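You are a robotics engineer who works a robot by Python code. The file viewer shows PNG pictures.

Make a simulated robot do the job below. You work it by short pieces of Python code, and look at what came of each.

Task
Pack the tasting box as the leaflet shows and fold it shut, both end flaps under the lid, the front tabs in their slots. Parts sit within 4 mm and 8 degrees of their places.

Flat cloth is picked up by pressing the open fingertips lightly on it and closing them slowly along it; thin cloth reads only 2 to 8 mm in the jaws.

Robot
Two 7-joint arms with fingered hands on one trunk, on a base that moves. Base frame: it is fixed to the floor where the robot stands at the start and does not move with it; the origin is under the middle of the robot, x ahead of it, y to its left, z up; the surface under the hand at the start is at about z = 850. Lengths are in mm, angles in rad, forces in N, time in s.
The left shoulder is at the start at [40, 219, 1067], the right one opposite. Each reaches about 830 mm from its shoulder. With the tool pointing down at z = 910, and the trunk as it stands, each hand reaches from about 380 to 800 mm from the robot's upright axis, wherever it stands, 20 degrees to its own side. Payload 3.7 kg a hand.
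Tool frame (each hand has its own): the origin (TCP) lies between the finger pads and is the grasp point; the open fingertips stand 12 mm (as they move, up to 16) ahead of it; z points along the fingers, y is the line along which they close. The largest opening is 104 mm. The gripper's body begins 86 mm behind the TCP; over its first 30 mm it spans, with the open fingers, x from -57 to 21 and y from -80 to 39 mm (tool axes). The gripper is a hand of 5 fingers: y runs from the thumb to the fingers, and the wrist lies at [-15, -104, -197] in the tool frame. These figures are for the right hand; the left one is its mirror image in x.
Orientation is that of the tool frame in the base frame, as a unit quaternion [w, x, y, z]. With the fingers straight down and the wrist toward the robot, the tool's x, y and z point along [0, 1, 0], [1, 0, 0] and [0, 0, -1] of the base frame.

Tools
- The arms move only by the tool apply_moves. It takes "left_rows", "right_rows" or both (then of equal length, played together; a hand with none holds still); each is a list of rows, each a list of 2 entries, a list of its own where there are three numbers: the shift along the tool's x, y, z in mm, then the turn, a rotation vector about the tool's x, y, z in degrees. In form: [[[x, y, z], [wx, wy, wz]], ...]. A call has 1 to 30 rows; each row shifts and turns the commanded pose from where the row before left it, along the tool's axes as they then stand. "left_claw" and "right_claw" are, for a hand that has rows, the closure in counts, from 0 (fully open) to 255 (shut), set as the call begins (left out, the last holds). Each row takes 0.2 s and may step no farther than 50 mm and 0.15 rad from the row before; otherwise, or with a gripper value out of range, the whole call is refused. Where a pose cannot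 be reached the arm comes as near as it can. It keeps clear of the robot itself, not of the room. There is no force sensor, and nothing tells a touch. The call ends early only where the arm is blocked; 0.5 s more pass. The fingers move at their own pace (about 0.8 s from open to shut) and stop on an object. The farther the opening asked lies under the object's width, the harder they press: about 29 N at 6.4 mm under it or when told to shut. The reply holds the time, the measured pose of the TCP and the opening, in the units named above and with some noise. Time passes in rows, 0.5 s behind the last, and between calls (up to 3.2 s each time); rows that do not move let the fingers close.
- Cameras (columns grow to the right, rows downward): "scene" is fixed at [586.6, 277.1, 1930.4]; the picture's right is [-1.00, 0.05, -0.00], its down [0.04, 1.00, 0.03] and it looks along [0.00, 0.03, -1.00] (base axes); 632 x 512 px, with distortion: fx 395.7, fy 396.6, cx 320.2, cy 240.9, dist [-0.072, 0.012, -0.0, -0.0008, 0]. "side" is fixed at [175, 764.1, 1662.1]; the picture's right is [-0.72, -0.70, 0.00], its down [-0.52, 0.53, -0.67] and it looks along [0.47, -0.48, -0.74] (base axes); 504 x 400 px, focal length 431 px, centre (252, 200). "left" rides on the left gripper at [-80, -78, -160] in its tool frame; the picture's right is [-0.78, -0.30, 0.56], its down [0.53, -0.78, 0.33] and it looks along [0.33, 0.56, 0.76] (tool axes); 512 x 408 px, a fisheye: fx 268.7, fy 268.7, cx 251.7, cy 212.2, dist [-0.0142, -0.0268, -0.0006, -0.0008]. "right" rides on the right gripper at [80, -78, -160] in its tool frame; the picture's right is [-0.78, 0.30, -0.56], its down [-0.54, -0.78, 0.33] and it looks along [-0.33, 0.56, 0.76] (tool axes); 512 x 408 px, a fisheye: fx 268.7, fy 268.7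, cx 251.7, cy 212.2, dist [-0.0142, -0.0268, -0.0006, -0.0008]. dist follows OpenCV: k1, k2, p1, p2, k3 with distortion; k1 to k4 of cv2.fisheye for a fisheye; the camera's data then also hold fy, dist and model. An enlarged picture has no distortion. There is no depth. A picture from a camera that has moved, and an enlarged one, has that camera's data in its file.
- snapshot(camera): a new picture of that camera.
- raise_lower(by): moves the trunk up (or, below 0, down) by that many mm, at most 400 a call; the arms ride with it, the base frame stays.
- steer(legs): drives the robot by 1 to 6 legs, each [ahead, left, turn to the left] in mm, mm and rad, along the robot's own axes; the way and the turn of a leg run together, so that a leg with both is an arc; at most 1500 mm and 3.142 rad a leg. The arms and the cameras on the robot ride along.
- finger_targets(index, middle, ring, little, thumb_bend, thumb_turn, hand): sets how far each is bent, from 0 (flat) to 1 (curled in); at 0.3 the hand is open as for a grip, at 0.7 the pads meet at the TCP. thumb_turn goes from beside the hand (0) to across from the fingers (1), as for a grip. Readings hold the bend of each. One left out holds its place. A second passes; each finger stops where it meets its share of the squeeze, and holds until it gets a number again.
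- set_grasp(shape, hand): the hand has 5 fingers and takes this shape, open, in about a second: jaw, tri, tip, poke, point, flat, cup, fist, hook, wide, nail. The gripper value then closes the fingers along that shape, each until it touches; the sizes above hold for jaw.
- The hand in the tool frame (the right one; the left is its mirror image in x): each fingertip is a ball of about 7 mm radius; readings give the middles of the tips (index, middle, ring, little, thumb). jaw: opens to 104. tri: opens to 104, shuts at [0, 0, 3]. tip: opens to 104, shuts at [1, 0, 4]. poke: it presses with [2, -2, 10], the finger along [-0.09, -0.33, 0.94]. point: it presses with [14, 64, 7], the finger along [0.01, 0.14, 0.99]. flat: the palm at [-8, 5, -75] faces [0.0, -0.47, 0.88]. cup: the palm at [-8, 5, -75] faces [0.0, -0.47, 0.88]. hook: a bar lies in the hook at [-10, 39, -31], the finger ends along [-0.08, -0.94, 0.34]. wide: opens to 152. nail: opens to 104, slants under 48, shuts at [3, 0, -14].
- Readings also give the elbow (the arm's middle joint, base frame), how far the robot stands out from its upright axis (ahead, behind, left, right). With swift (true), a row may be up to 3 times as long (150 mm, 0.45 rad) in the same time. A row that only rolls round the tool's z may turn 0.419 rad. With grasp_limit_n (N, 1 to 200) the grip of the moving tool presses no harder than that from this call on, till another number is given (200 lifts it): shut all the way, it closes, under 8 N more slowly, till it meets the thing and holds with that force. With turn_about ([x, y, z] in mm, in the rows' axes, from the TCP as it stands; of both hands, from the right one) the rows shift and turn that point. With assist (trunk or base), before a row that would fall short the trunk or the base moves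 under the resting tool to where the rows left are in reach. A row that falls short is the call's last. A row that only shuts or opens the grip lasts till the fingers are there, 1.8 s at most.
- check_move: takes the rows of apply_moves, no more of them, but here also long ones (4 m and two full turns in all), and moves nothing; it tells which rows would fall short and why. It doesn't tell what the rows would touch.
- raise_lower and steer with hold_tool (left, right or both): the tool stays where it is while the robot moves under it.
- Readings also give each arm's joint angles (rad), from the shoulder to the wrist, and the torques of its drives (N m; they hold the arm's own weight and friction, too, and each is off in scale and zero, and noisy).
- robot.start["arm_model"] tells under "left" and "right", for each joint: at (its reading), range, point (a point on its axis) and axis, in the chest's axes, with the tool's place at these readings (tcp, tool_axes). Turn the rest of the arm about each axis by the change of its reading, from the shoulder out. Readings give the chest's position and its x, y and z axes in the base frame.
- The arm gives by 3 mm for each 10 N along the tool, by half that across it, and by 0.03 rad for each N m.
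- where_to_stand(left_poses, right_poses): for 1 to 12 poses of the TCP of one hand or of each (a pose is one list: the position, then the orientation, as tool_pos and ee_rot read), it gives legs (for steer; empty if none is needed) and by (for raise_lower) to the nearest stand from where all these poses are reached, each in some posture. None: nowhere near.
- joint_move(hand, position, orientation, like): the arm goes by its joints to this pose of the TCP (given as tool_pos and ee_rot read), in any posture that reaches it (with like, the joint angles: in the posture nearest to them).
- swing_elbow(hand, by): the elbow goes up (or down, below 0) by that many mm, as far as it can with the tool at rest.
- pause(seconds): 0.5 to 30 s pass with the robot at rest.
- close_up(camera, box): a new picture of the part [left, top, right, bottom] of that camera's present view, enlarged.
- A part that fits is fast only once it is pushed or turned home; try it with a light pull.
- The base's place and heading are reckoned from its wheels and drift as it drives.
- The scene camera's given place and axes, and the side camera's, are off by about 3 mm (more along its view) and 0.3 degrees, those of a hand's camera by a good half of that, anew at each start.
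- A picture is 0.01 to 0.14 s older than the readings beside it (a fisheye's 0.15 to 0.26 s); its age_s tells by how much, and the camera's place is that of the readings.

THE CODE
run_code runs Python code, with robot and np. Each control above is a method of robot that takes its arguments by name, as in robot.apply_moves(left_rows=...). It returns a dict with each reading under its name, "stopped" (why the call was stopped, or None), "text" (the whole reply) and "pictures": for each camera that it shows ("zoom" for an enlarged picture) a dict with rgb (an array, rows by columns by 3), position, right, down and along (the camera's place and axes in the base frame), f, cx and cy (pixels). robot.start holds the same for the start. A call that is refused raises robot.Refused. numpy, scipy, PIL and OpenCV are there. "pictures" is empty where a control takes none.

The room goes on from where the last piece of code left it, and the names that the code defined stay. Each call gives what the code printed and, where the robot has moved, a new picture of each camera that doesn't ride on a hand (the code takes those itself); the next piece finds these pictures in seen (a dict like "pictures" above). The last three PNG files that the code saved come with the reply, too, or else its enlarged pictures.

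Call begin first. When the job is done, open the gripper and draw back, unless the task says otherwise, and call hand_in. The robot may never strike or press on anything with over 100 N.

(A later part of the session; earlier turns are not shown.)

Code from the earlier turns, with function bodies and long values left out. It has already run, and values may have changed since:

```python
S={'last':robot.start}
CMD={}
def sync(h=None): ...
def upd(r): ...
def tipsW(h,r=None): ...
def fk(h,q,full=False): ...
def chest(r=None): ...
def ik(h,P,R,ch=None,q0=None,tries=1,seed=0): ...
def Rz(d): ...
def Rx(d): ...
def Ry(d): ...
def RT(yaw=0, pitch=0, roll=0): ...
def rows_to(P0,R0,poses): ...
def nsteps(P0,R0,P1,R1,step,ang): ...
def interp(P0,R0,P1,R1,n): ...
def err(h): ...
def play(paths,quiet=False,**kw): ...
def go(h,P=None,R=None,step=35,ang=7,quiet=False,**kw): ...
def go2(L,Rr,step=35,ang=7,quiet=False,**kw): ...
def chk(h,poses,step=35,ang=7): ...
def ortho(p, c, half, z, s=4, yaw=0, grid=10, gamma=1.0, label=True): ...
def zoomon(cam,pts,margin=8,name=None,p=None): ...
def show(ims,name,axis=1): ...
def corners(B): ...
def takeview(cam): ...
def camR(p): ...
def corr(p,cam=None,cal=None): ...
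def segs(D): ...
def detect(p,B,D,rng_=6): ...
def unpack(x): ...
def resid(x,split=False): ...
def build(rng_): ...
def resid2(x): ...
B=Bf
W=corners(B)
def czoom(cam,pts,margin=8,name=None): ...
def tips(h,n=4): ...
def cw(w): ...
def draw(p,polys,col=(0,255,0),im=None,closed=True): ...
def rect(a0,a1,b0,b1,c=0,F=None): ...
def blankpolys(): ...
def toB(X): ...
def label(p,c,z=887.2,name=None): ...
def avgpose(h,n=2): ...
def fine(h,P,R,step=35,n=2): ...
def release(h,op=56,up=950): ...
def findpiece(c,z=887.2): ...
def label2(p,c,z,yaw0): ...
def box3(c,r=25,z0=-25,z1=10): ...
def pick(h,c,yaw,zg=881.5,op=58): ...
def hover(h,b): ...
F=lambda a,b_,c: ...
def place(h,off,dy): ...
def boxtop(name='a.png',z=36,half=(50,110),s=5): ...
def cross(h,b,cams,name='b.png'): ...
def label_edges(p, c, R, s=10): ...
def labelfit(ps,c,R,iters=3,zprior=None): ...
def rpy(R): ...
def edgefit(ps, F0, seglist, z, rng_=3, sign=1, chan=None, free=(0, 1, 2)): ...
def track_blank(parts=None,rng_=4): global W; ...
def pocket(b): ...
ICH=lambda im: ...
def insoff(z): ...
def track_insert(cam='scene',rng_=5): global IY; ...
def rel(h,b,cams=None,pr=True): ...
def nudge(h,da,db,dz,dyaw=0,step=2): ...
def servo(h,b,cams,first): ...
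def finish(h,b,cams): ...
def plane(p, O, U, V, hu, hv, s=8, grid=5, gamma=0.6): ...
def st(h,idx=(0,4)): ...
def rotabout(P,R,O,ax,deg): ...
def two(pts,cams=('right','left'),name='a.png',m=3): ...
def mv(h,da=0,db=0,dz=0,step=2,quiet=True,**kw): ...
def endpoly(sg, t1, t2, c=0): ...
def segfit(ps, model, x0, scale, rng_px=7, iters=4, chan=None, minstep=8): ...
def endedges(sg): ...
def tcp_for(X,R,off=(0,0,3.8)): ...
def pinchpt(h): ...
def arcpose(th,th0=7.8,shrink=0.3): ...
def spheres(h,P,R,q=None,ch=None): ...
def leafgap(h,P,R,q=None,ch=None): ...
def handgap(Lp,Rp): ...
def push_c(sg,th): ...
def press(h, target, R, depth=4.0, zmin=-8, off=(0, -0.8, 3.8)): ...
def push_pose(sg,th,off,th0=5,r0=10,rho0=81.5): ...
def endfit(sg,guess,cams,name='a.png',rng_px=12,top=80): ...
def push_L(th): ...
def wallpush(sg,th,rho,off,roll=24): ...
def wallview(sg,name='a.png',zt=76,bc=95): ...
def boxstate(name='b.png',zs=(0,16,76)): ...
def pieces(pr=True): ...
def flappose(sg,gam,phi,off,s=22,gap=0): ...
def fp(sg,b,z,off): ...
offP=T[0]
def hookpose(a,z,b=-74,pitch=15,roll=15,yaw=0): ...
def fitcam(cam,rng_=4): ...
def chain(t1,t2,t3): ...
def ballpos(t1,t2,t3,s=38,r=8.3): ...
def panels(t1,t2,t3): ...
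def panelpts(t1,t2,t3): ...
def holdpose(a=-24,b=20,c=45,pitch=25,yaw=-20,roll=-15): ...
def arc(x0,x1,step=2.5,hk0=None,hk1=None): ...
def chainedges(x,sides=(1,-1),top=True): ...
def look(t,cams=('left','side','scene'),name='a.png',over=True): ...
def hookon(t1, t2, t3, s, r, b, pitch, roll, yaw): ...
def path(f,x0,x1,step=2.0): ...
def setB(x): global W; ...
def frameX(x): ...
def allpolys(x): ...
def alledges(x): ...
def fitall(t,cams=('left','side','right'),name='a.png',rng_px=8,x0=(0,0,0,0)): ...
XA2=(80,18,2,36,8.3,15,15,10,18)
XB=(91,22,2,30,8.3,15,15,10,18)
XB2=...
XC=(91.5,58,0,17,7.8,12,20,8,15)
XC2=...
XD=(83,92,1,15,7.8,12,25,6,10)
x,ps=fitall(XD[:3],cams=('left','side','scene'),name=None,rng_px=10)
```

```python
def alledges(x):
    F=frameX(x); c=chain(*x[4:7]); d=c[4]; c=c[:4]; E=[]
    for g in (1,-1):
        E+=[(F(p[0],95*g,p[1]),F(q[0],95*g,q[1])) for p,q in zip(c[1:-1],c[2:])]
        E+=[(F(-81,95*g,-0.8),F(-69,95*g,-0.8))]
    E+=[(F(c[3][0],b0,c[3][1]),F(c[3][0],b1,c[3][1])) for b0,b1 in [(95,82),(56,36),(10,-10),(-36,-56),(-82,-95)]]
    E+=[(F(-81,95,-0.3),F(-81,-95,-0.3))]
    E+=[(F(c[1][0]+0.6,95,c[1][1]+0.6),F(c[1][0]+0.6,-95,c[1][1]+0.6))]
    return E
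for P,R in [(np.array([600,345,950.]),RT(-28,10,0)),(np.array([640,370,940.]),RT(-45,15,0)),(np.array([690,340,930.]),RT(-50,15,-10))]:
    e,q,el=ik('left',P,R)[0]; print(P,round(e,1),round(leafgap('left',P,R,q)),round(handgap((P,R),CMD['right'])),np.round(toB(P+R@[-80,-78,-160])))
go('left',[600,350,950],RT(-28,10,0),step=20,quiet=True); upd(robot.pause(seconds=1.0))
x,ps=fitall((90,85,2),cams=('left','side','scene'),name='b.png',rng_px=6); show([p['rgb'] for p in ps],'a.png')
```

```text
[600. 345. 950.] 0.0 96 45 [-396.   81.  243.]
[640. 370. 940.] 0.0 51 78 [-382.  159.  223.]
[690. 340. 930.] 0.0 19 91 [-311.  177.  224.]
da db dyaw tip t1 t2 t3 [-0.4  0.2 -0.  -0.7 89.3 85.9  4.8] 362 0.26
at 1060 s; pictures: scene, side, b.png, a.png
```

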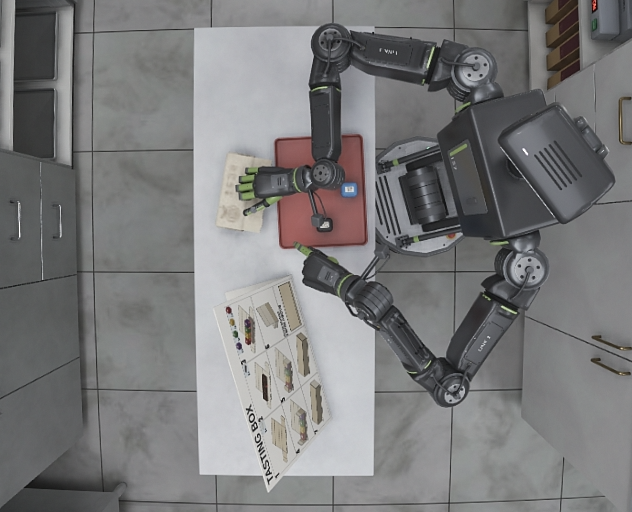

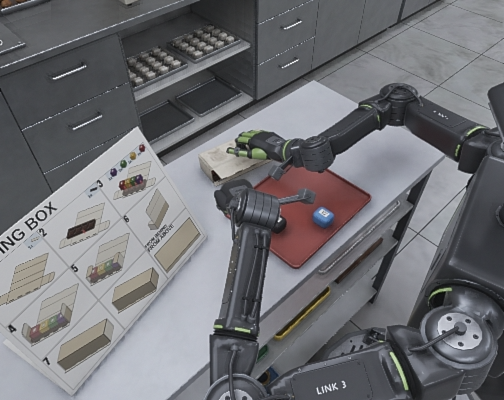

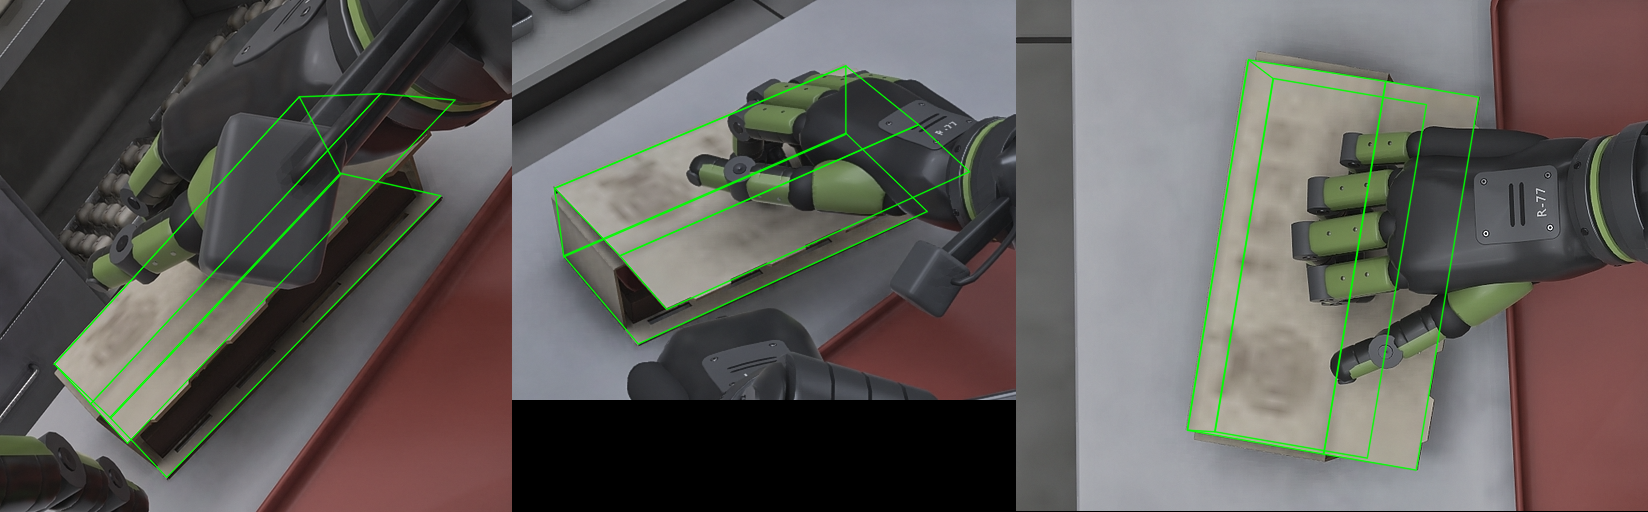

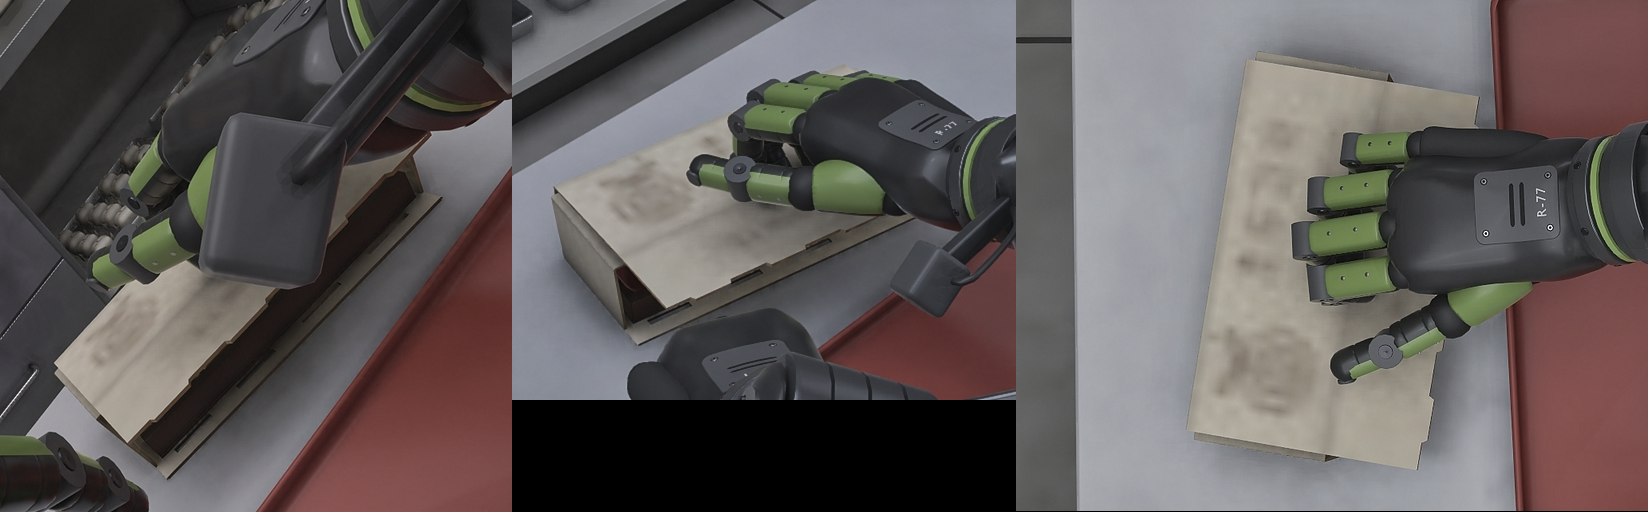

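```python
print(S['last']['right_joint torques'])
for k in range(4):
    mv('right',da=2,dz=-1.5,step=1.0); print(st('right',(1,2)),S['last']['right_joint torques'][:4])
upd(robot.pause(seconds=3.0))
x,ps=fitall((89,89,2),cams=('left','side','scene'),name='b.png',rng_px=6)
zs=[czoom('side',rect(-85,10,70,105)+rect(-85,10,70,105,60),3),czoom('left',rect(-85,10,70,105)+rect(-85,10,70,105,60),3),czoom('right',rect(-85,10,-105,105)+rect(-85,10,-105,105,60),3)]
show([z['rgb'] for z in zs],'a.png')
show(ortho(ps[2],W(-55,0),(75,110),B['z']+48,s=5,yaw=B['yaw']),'c.png')
```

```text
[14.56, -1.31, 4.29, 2.1, -0.64, -0.14, 0.24]
z 890.2 err [-1.3  0.1  0.9] w 40.1 tipsT [[-9.9, 36.6, -11.9], [-27.4, 31.0, -14.9]] tipsB [[-68.7, -4.1, 64.3], [-71.0, -22.6, 63.0]] [14.02, -0.67, 4.24, 1.97]
z 889.3 err [-3.1 -0.6  1.5] w 40.1 tipsT [[-9.3, 37.1, -10.1], [-27.4, 31.0, -14.9]] tipsB [[-67.2, -4.3, 62.1], [-70.5, -23.7, 62.1]] [13.94, -0.57, 4.29, 1.79]
z 887.7 err [-0.9 -0.   1.4] w 40.1 tipsT [[-11.2, 36.9, -9.9], [-27.4, 31.0, -14.9]] tipsB [[-62.9, -5.0, 60.0], [-66.6, -22.6, 60.5]] [13.71, -0.58, 3.99, 1.99]
z 886.6 err [-1.9 -1.1  1.8] w 40.1 tipsT [[-10.0, 37.0, -10.7], [-27.4, 31.0, -14.9]] tipsB [[-62.1, -5.3, 59.8], [-65.3, -23.9, 59.4]] [14.34, -1.26, 4.07, 2.17]
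da db dyaw tip t1 t2 t3 [-0.3  0.1 -0.  -0.6 89.3 91.5  1.2] 375 0.47
at 1067 s; pictures: scene, side, b.png, a.png, c.png
```

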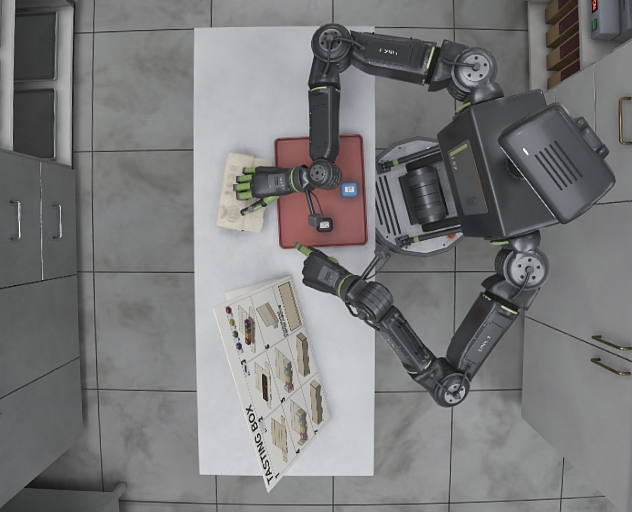

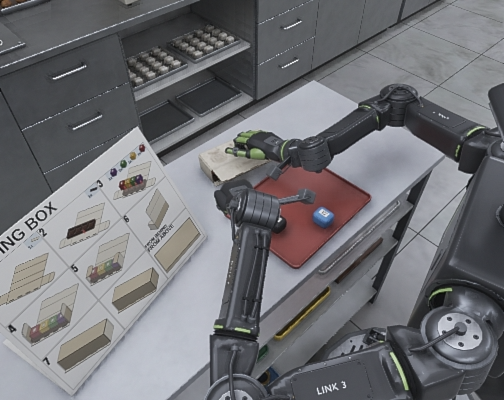

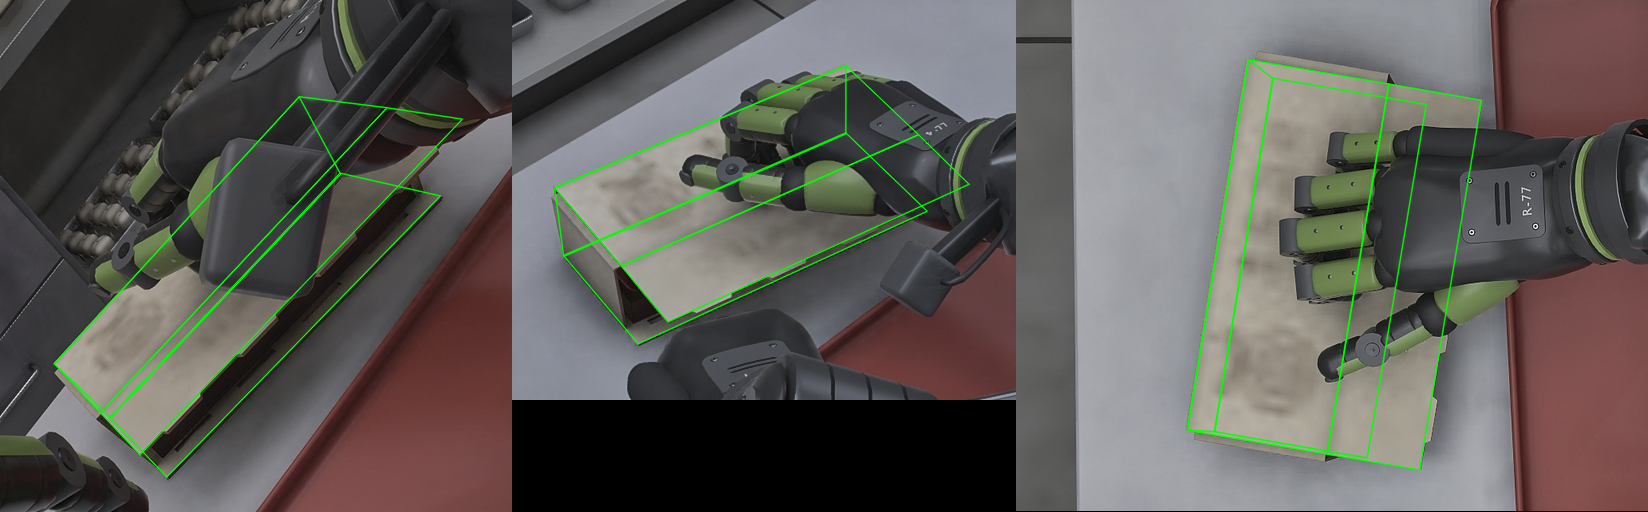

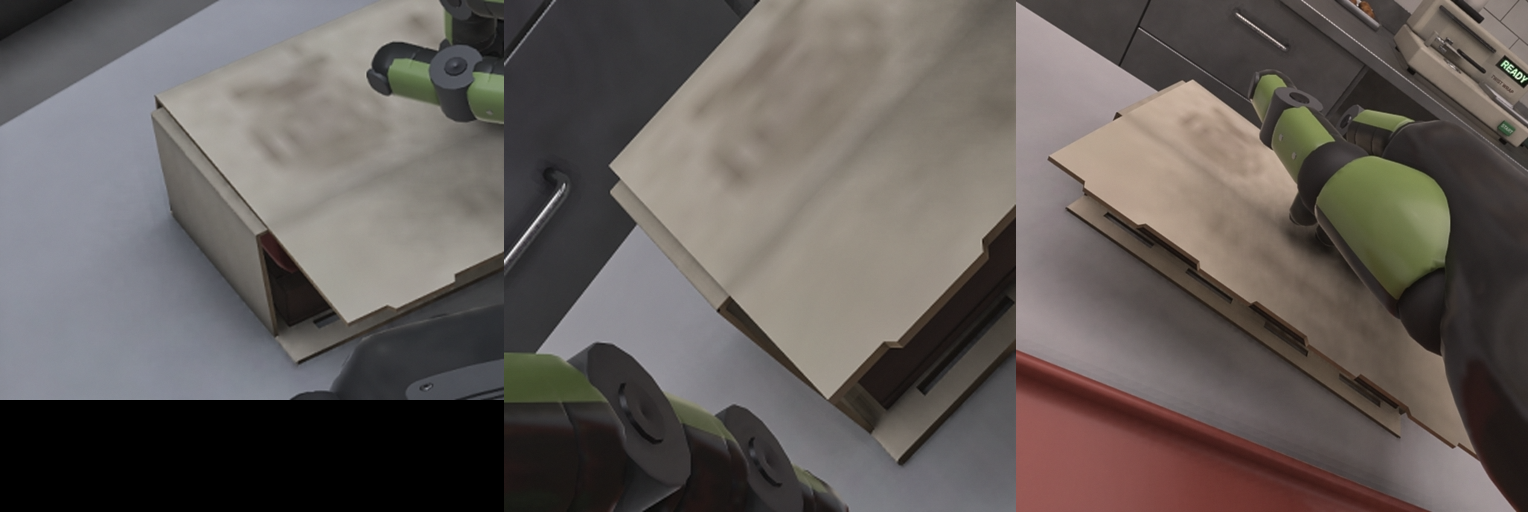

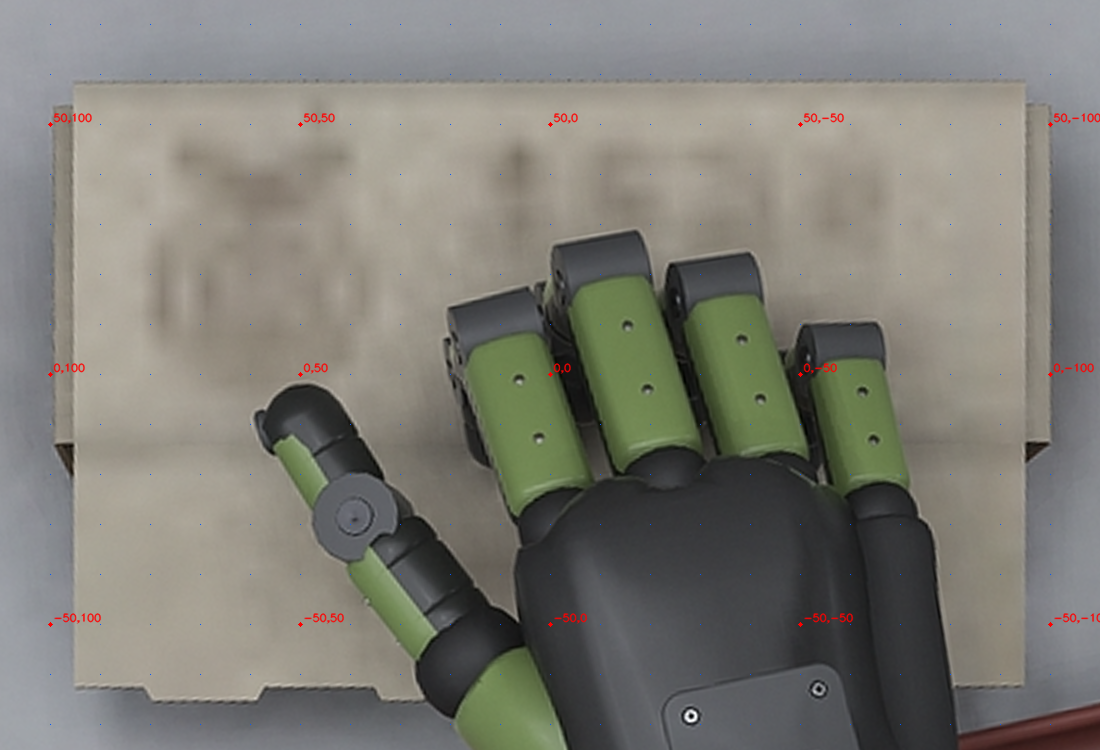

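```python
upd(robot.pause(seconds=25.0))
print(st('right',(1,2)))
mv('right',da=2,dz=10,step=2); mv('right',da=10,dz=20,step=3); mv('right',da=25,dz=25,step=4); mv('right',da=20,dz=20,step=6); mv('right',da=10,dz=40,step=10)
upd(robot.pause(seconds=2.0)); print(st('right',(1,2)))
ps=look((72,72,0),cams=('left','side','scene'),name='a.png')
```

```text
z 886.5 err [-1.4 -1.3  1.7] w 40.1 tipsT [[-9.9, 36.9, -9.5], [-27.4, 31.0, -14.9]] tipsB [[-61.3, -5.1, 58.6], [-64.9, -24.0, 59.4]]
z 1000.9 err [-0.1  0.8  1.1] w 40.1 tipsT [[-10.8, 36.9, -10.6], [-27.4, 31.0, -14.9]] tipsB [[6.4, -3.8, 173.9], [3.0, -21.6, 173.7]]
at 1102 s; pictures: scene, side, a.png
```

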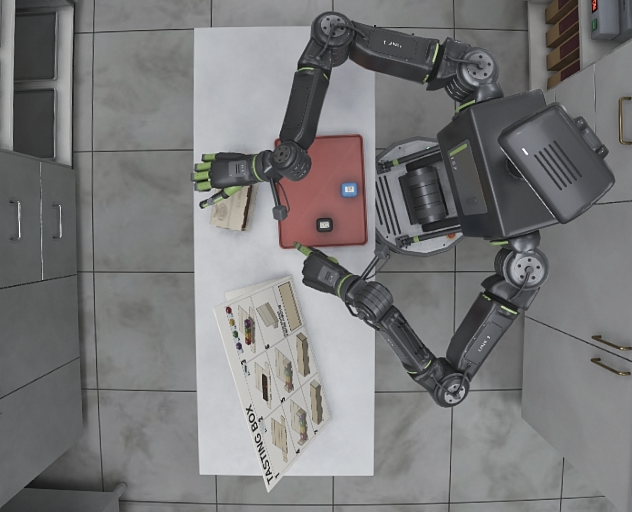

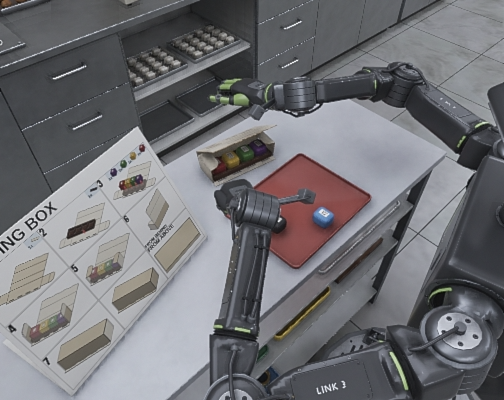

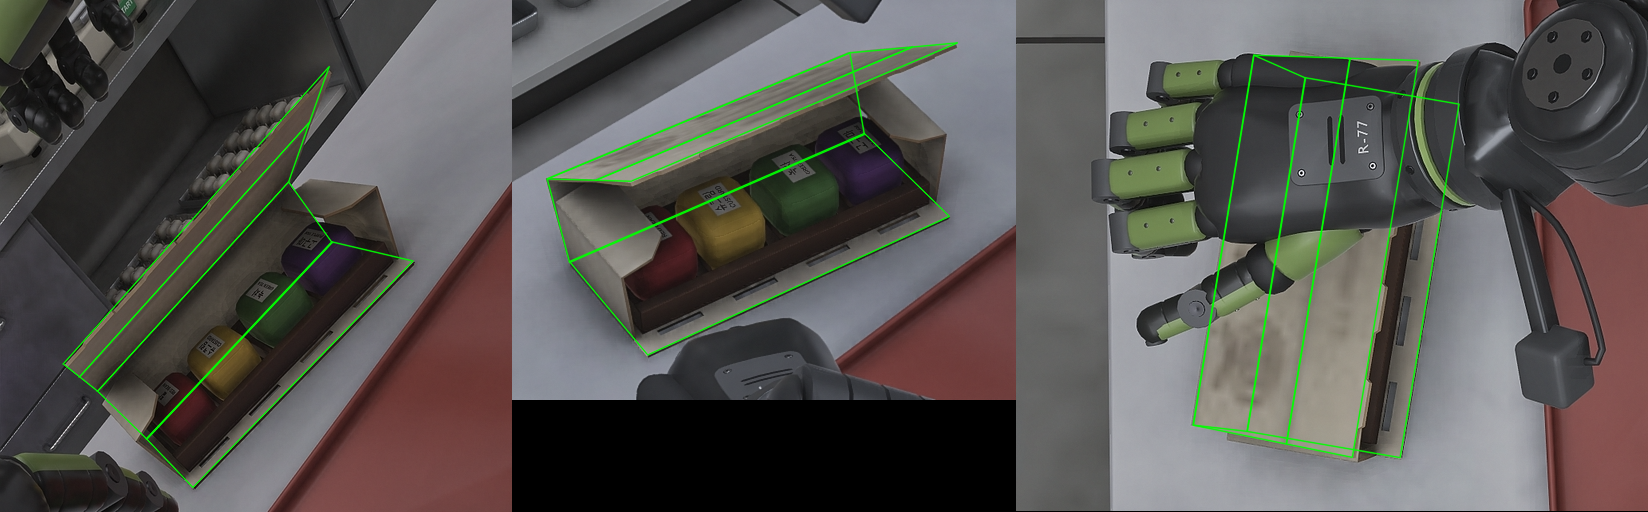

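```python
go('right',[740,-60,1020],RT(0,10,10),step=30,quiet=True)
upd(robot.set_grasp(shape='jaw',hand='right')); print(S['last']['right_fingertips'],S['last']['right_gripper_width'])
x,ps=fitall((72,72,0),cams=('left','side','scene','right'),name='a.png',rng_px=6)
def lidon(t1,t2,u,r,b,pitch,roll=0,yaw=0):
    _,h2,h3,e,d=chain(t1,t2,0); n=np.array([d[1],-d[0]]); X=h2+u*d+r*n; R=RT(B['yaw']+yaw,pitch,roll)
    return tcp_for(W(X[0],b,X[1]),R,offP),R
q=None
for X in [(72,72,58,20,0,-8),(72,72,58,7.8,0,-8),(73,88,58,7.8,0,6),(73,103,58,7.8,0,20)]:
    Lp=lidon(*X); e,q,el=ik('left',*Lp,q0=q)[0]; _,h2,h3,e_,d=chain(X[0],X[1],0); nn=np.array([d[1],-d[0]])
    TB=np.array([toB(Lp[0]+Lp[1]@t) for t in list(S['last']['left_fingertips'])+[(20,41,-45),(20,15,-40),(-20,-10,-50),(0,-52,-90)]])
    print(X,'ik',round(e,1),np.round(q,2),'u',np.round((TB[:,[0,2]]-h2)@d),'r',np.round((TB[:,[0,2]]-h2)@nn),'gap',round(handgap(Lp,CMD['right'])),round(leafgap('left',*Lp,q)))
```

```text
[[5.6, 57.5, 3.0], [-11.6, 56.2, 3.3], [-26.3, 56.8, 0.2], [-43.9, 56.2, -18.4], [7.5, -55.3, 2.7]] 97.6
da db dyaw tip t1 t2 t3 [-0.3  0.4  0.1 -0.3 74.1 69.8  0.6] 476 0.56
(72, 72, 58, 20, 0, -8) ik 0.0 [ 1.7 -0.2 -1.3  0.7  1.2 -1.4  0.4] u [ 57. 147. 151. 154.  99.  98. 119. 145. 201.] r [21. 38. 42. 46. 30. 50. 33. 31. 46.] gap 105 169
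(72, 72, 58, 7.8, 0, -8) ik 0.0 [ 1.6 -0.1 -1.3  0.8  1.2 -1.4  0.5] u [ 57. 147. 151. 154.  99.  98. 119. 145. 201.] r [ 9. 26. 30. 33. 18. 38. 21. 18. 34.] gap 107 166
(73, 88, 58, 7.8, 0, 6) ik 0.0 [ 1.5  0.1 -1.3  1.3  0.9 -1.2  0.8] u [ 57. 146. 150. 152.  98.  96. 118. 145. 200.] r [ 9. 31. 34. 38. 20. 40. 24. 23. 41.] gap 131 156
(73, 103, 58, 7.8, 0, 20) ik 0.0 [ 1.4  0.2 -1.4  1.5  0.6 -1.1  1. ] u [ 57. 145. 149. 152.  98.  96. 118. 144. 199.] r [ 9. 32. 36. 40. 21. 41. 25. 24. 44.] gap 177 147
at 1106 s; pictures: scene, side, a.png
```

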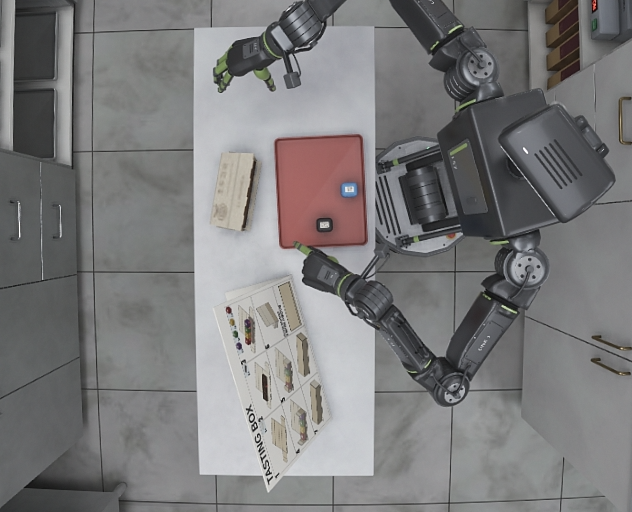

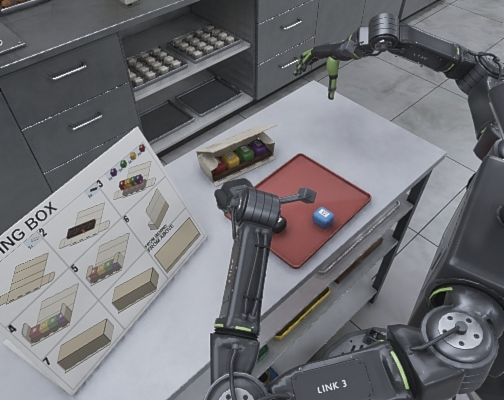

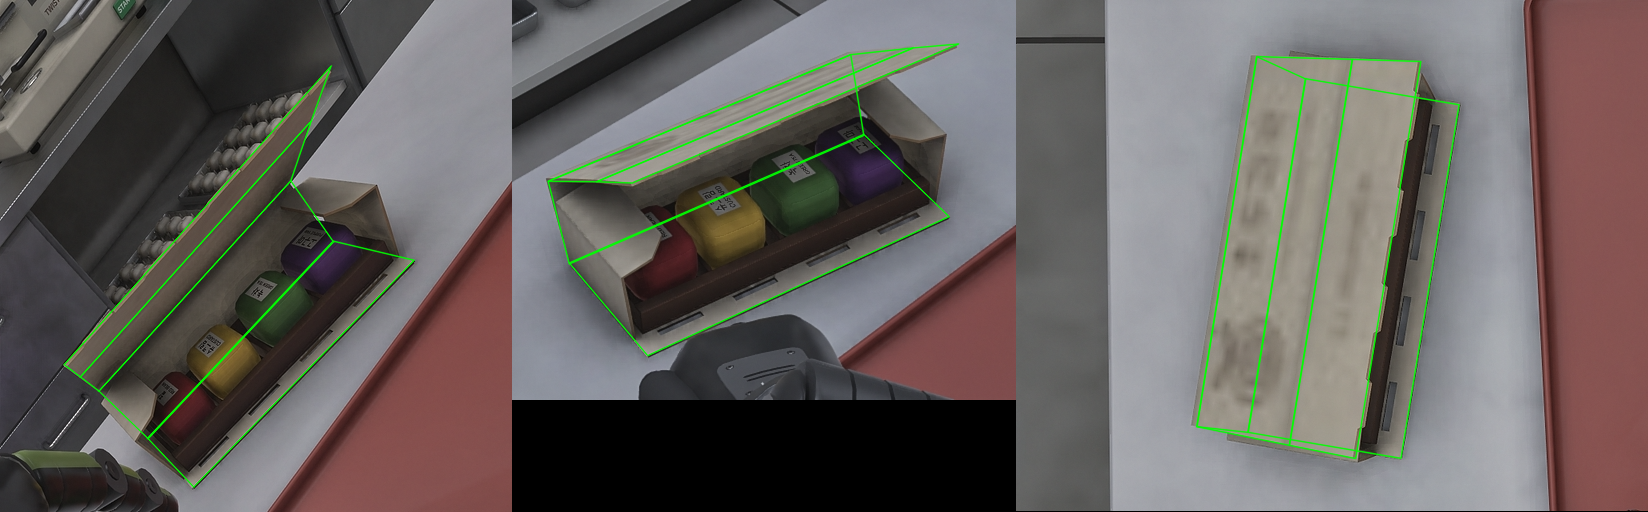

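```python
Y0=(72,72,56,14,0,-10,0,-15)
pre=[(np.array([620,300,1060.]),RT(-25,0,0)),lidon(72,72,56,70,0,-10,0,-15),lidon(*Y0)]
Y1=(72,72,56,7.8,0,-10,0,-15); Y2=(72,88,56,7.8,0,5,0,-15); Y3=(72,103,56,7.8,0,18,0,-15)
print(chk('left',pre+[lidon(*Y) for Y in (Y1,Y2,Y3)]))
for p in pre[:2]: go('left',*p,step=25,quiet=True)
go('left',*pre[2],step=10); upd(robot.pause(seconds=0.5)); print(st('left'),S['last']['left_elbow'],S['last']['right_fingertips'])
ps=look((72,72,0),cams=('right','side','left'),name='a.png',over=False)
```

```text
left hand would fall short: row 2, 3 (row 2: the arm is stretched; short by 30.0 mm and 0.017 rad; another posture of the arm reaches the last pose; with assist the robot looks for a place from which the rows are in reach)
left fingertips at the last pose, as now bent (base frame): [[803.0, 167.0, 912.0], [739.0, 227.0, 944.0], [742.0, 243.0, 949.0], [746.0, 254.0, 952.0], [767.0, 181.0, 927.0]]
left at [747.3 218.6 961. ] err [-25.   15.1   7.5] [-0.9 -1.3  0.5]
z 961.1 err [-25.   14.9   7.6] w 0.1 tipsT [[-14.8, 63.5, 0.1], [-18.9, 31.1, -27.9]] tipsB [[-45.9, 8.6, 100.5], [-73.9, 11.7, 133.0]] [448.4, 428.4, 1114.6] [[6.4, 57.4, 3.0], [-11.6, 59.7, 4.0], [-26.4, 60.1, -0.1], [-42.7, 57.1, -19.0], [0.5, -60.0, 2.9]]
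at 1120 s; pictures: scene, side, a.png
```

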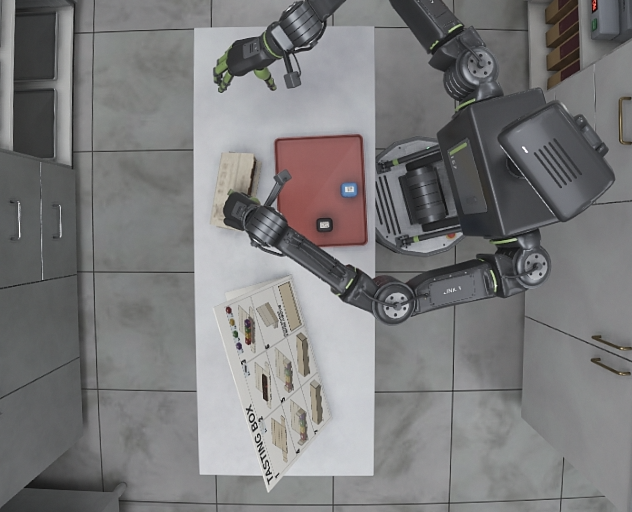

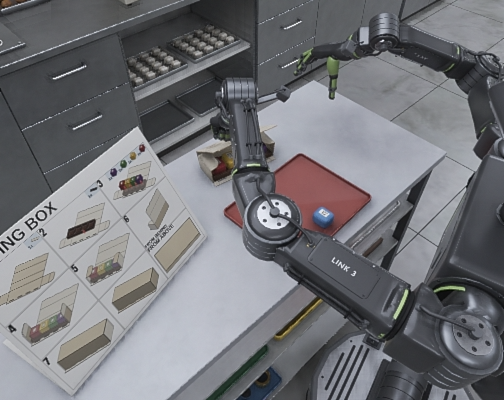

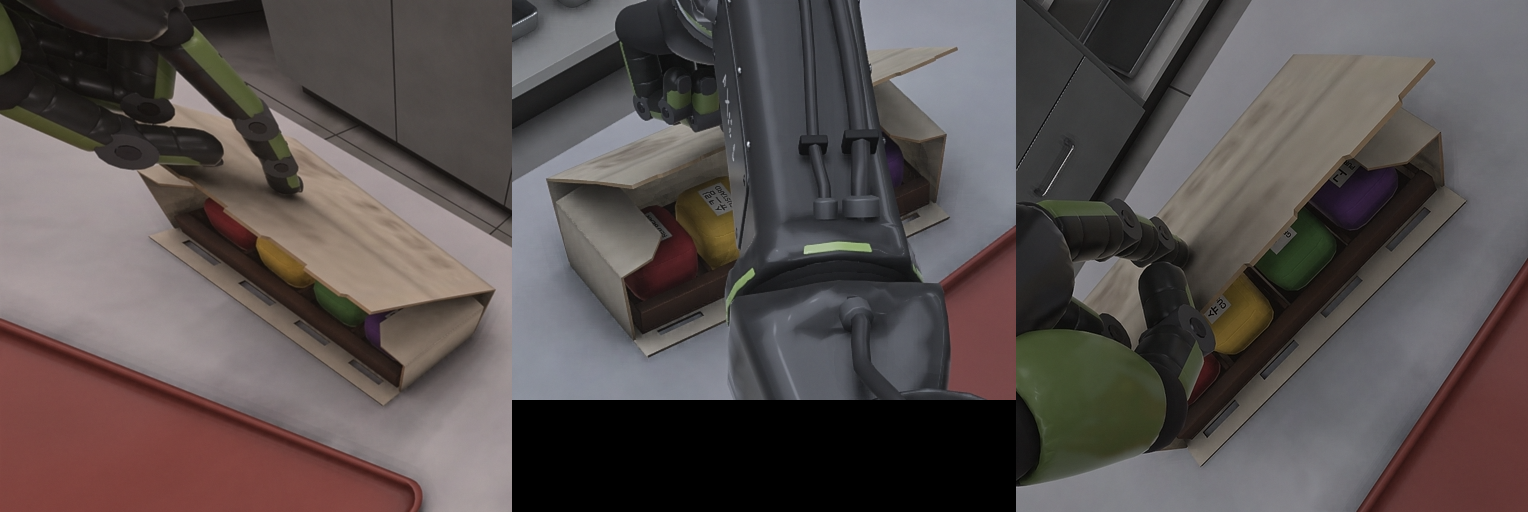

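```python
sync('left')
def safe(h,poses):
    for i in range(0,len(poses),30):
        P0,R0=CMD[h] if i==0 else poses[i-1]
        sub=poses[:i+30]; k=max(1,int(np.ceil(len(sub)/30))); t=chk(h,sub[k-1::k])
    ok=t.startswith('every row'); 
    if not ok: print(t)
    return ok
Y1=(72,74,82,7.5,8,-6,0,-15); Y2=(72,88,79,7.5,6,6,0,-15); Y3=(72,103,63,7.5,4,18,0,-15)
pp=interp(*CMD['left'],*lidon(*Y1),4)+path(lidon,Y1,Y2,1.5)
print(np.round(toB(lidon(*Y1)[0]+lidon(*Y1)[1]@np.array(offP)),1))
if safe('left',pp+path(lidon,Y2,Y3,1.5)):
    play({'left':pp}); upd(robot.pause(seconds=1.0)); print(st('left'))
    x,ps=fitall((74,86,0),cams=('right','side','scene'),name='a.png',rng_px=8)
```

```text
[-46.5   8.   99.1]
left at [737.6 216.4 925.8] err [-1.7 -0.7 -0.3] [ 0.2  0.  -0. ]
z 925.8 err [-1.7 -0.5 -0.3] w 0.1 tipsT [[-14.8, 63.5, 0.1], [-18.9, 31.1, -27.9]] tipsB [[-54.9, 4.1, 81.0], [-89.9, 9.1, 105.5]]
da db dyaw tip t1 t2 t3 [-1.4  0.3 -0.1 -0.8 77.1 79.6  8.6] 366 1.02
at 1134 s; pictures: scene, side, a.png
```

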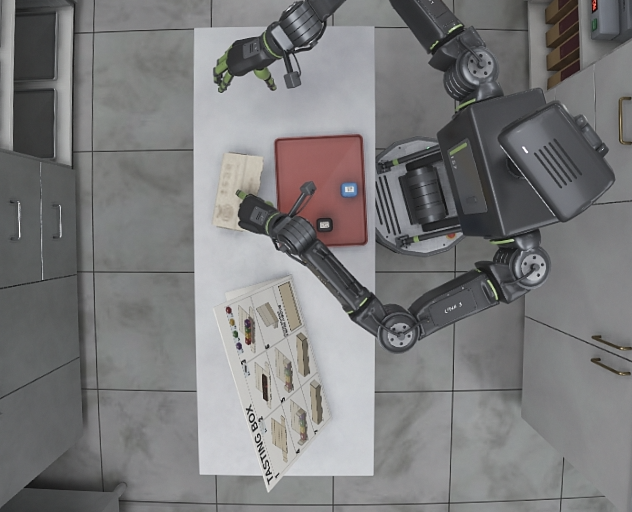

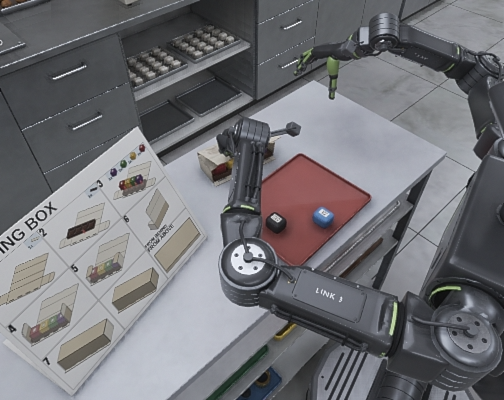

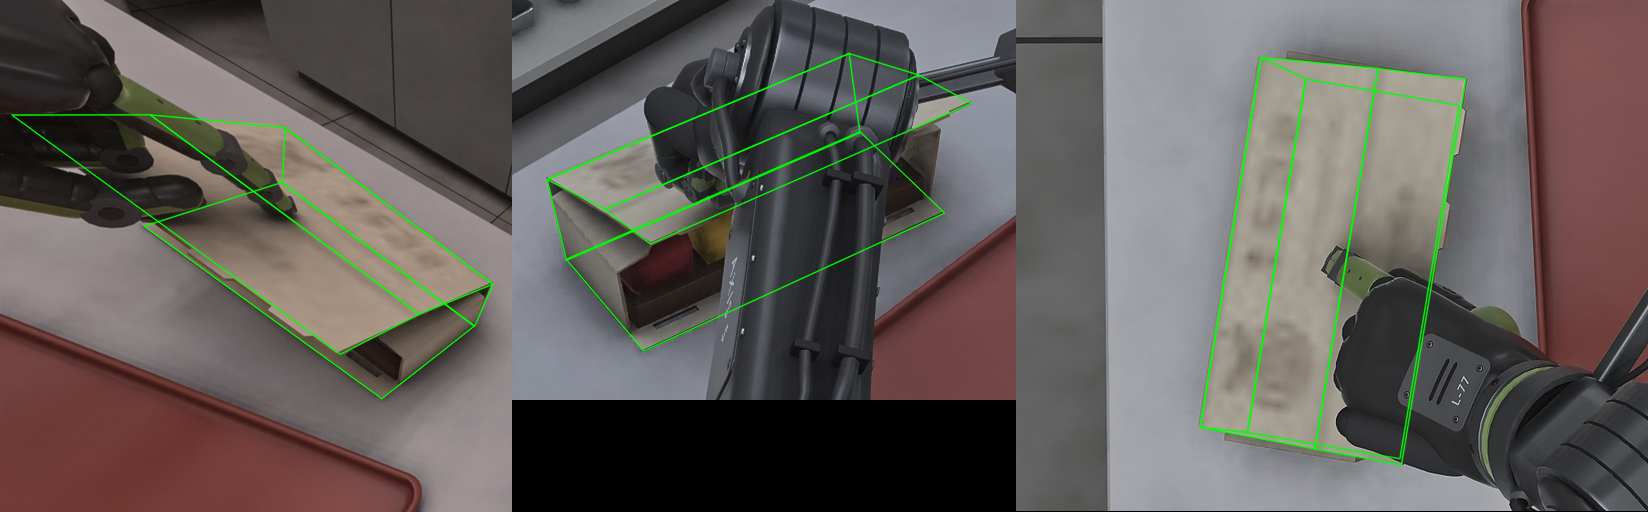

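```python
Y3=(72,103,68,7.5,4,18,0,-15)
pp=path(lidon,Y2,Y3,1.2)
if safe('left',pp):
    play({'left':pp}); upd(robot.pause(seconds=3.0)); print(st('left'))
    x,ps=fitall((76,99,0),cams=('right','side','scene'),name='a.png',rng_px=8)
    zs=[czoom('side',rect(-85,25,70,105)+rect(-85,25,70,105,60),3),czoom('right',rect(-85,25,-105,-70)+rect(-85,25,-105,-70,60),3)]
    show([z['rgb'] for z in zs]+[ortho(ps[2],W(-45,0),(80,110),B['z']+48,s=3.2,yaw=B['yaw'])],'b.png')
```

```text
left at [745.4 213.1 892. ] err [-0.2  0.1 -0.7] [ 0.4 -0.2 -0.1]
z 892.1 err [-0.   0.3 -0.6] w 0.1 tipsT [[-12.5, 62.1, 0.5], [-18.9, 31.1, -27.9]] tipsB [[-49.6, 5.8, 59.6], [-88.3, 9.4, 77.0]]
da db dyaw tip t1 t2 t3 [-0.3  0.4  0.   0.1 79.5 94.7  2.1] 329 0.27
at 1156 s; pictures: scene, side, a.png, b.png
```

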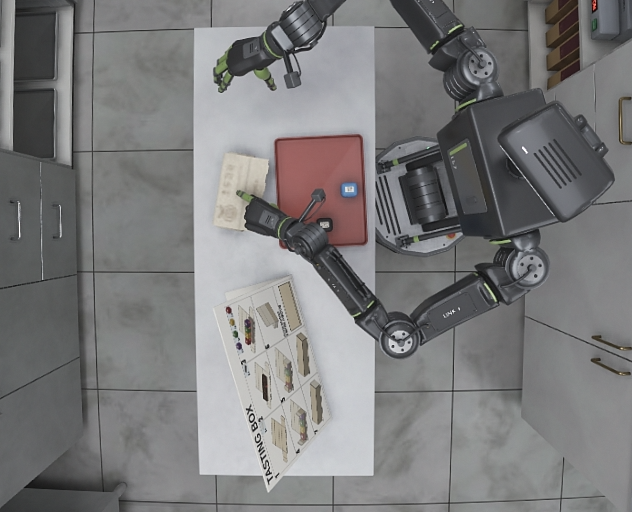

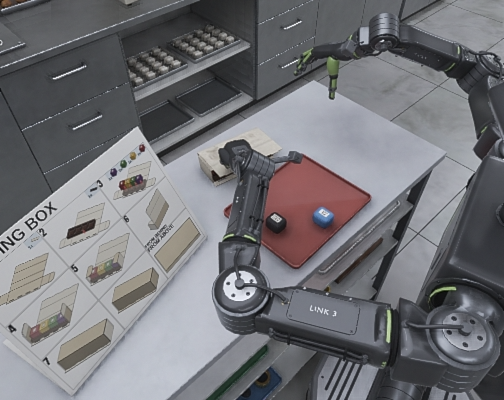

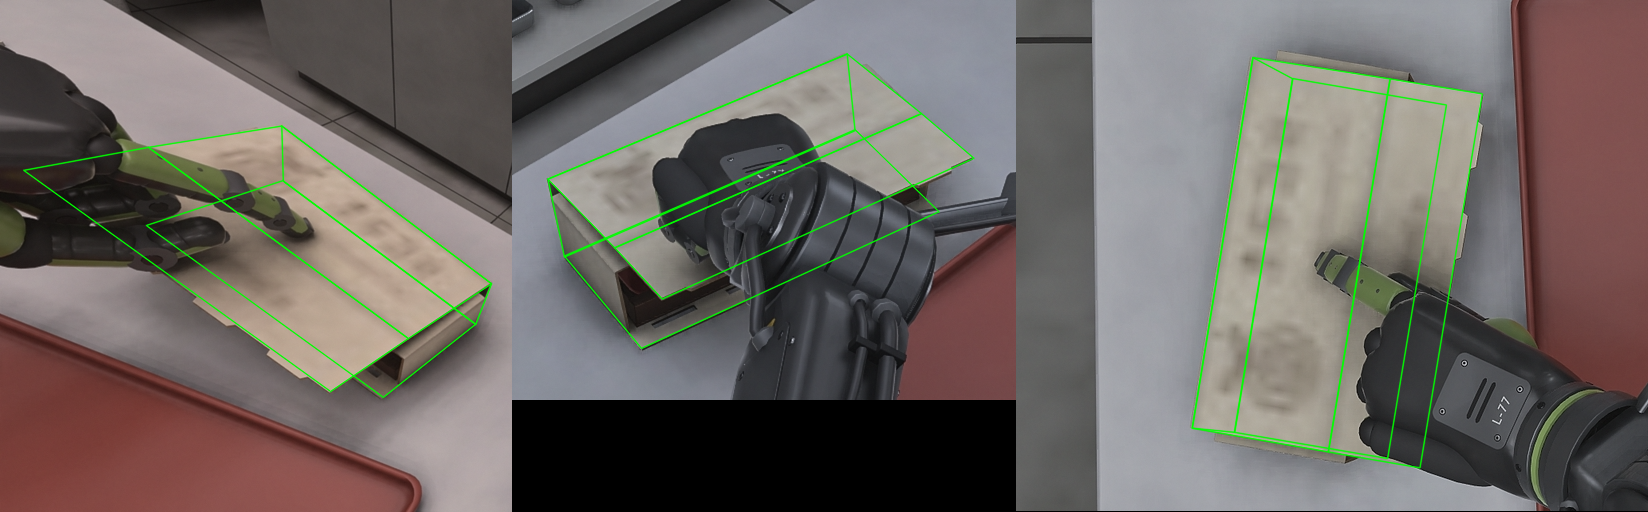

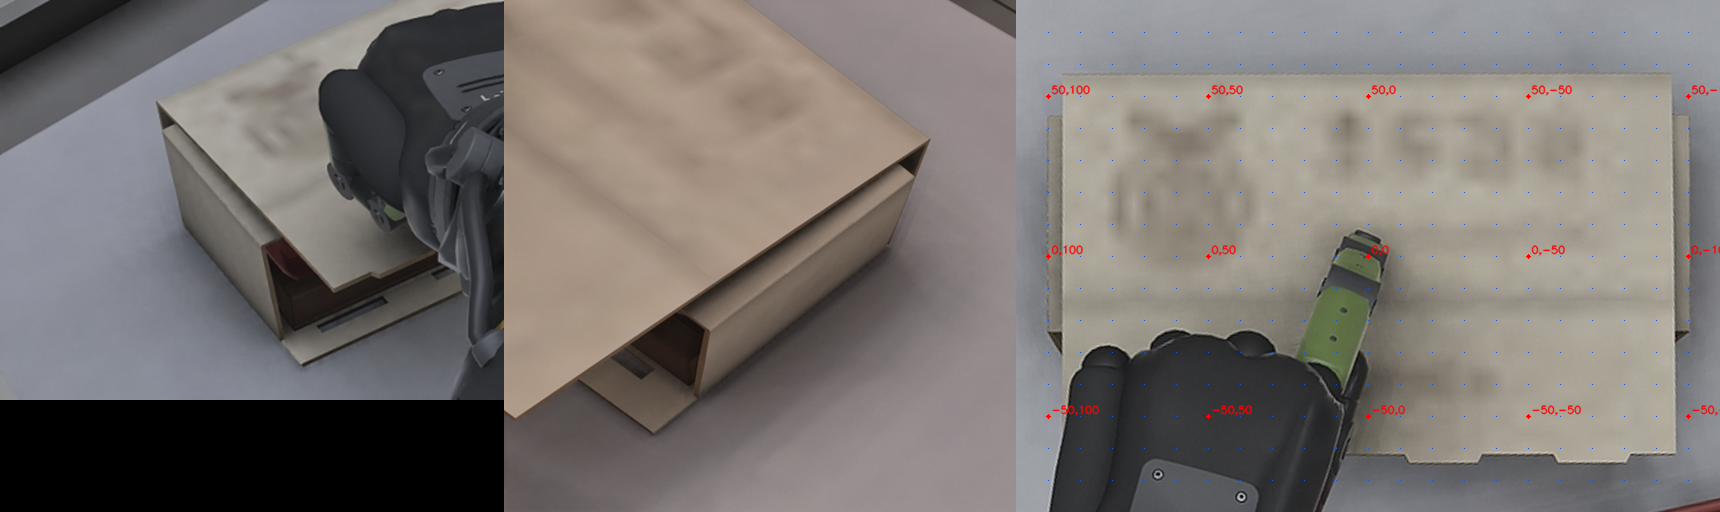

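```python
mv('left',da=6,dz=-4,step=0.8); upd(robot.pause(seconds=3.0)); print(st('left'))
x,ps=fitall((78,100,0),cams=('right','side','scene'),name=None,rng_px=6)
upd(robot.pause(seconds=18.0)); print(st('left'))
x,ps=fitall(x[4:],cams=('right','side','scene'),name='a.png',rng_px=6)
zs=[czoom('side',rect(-85,25,70,105)+rect(-85,25,70,105,60),3),czoom('right',rect(-85,25,-105,-70)+rect(-85,25,-105,-70,60),3)]
show([z['rgb'] for z in zs]+[ortho(ps[2],W(-45,0),(80,110),B['z']+48,s=3.2,yaw=B['yaw'])],'b.png')
```

```text
z 886.9 err [-0.7  1.7 -1.8] w 0.0 tipsT [[-13.9, 62.5, -0.3], [-18.9, 31.1, -27.9]] tipsB [[-44.9, 5.5, 55.4], [-83.3, 10.6, 71.8]]
da db dyaw tip t1 t2 t3 [-0.   0.6  0.  -0.2 80.8 97.3  4.9] 338 0.51
z 886.9 err [-0.7  1.7 -1.8] w 0.0 tipsT [[-13.9, 62.5, -0.3], [-18.9, 31.1, -27.9]] tipsB [[-44.9, 5.5, 55.4], [-83.3, 10.6, 71.8]]
da db dyaw tip t1 t2 t3 [ 0.   0.7 -0.  -0.2 81.1 97.   5.7] 340 0.51
at 1196 s; pictures: scene, side, a.png, b.png
```

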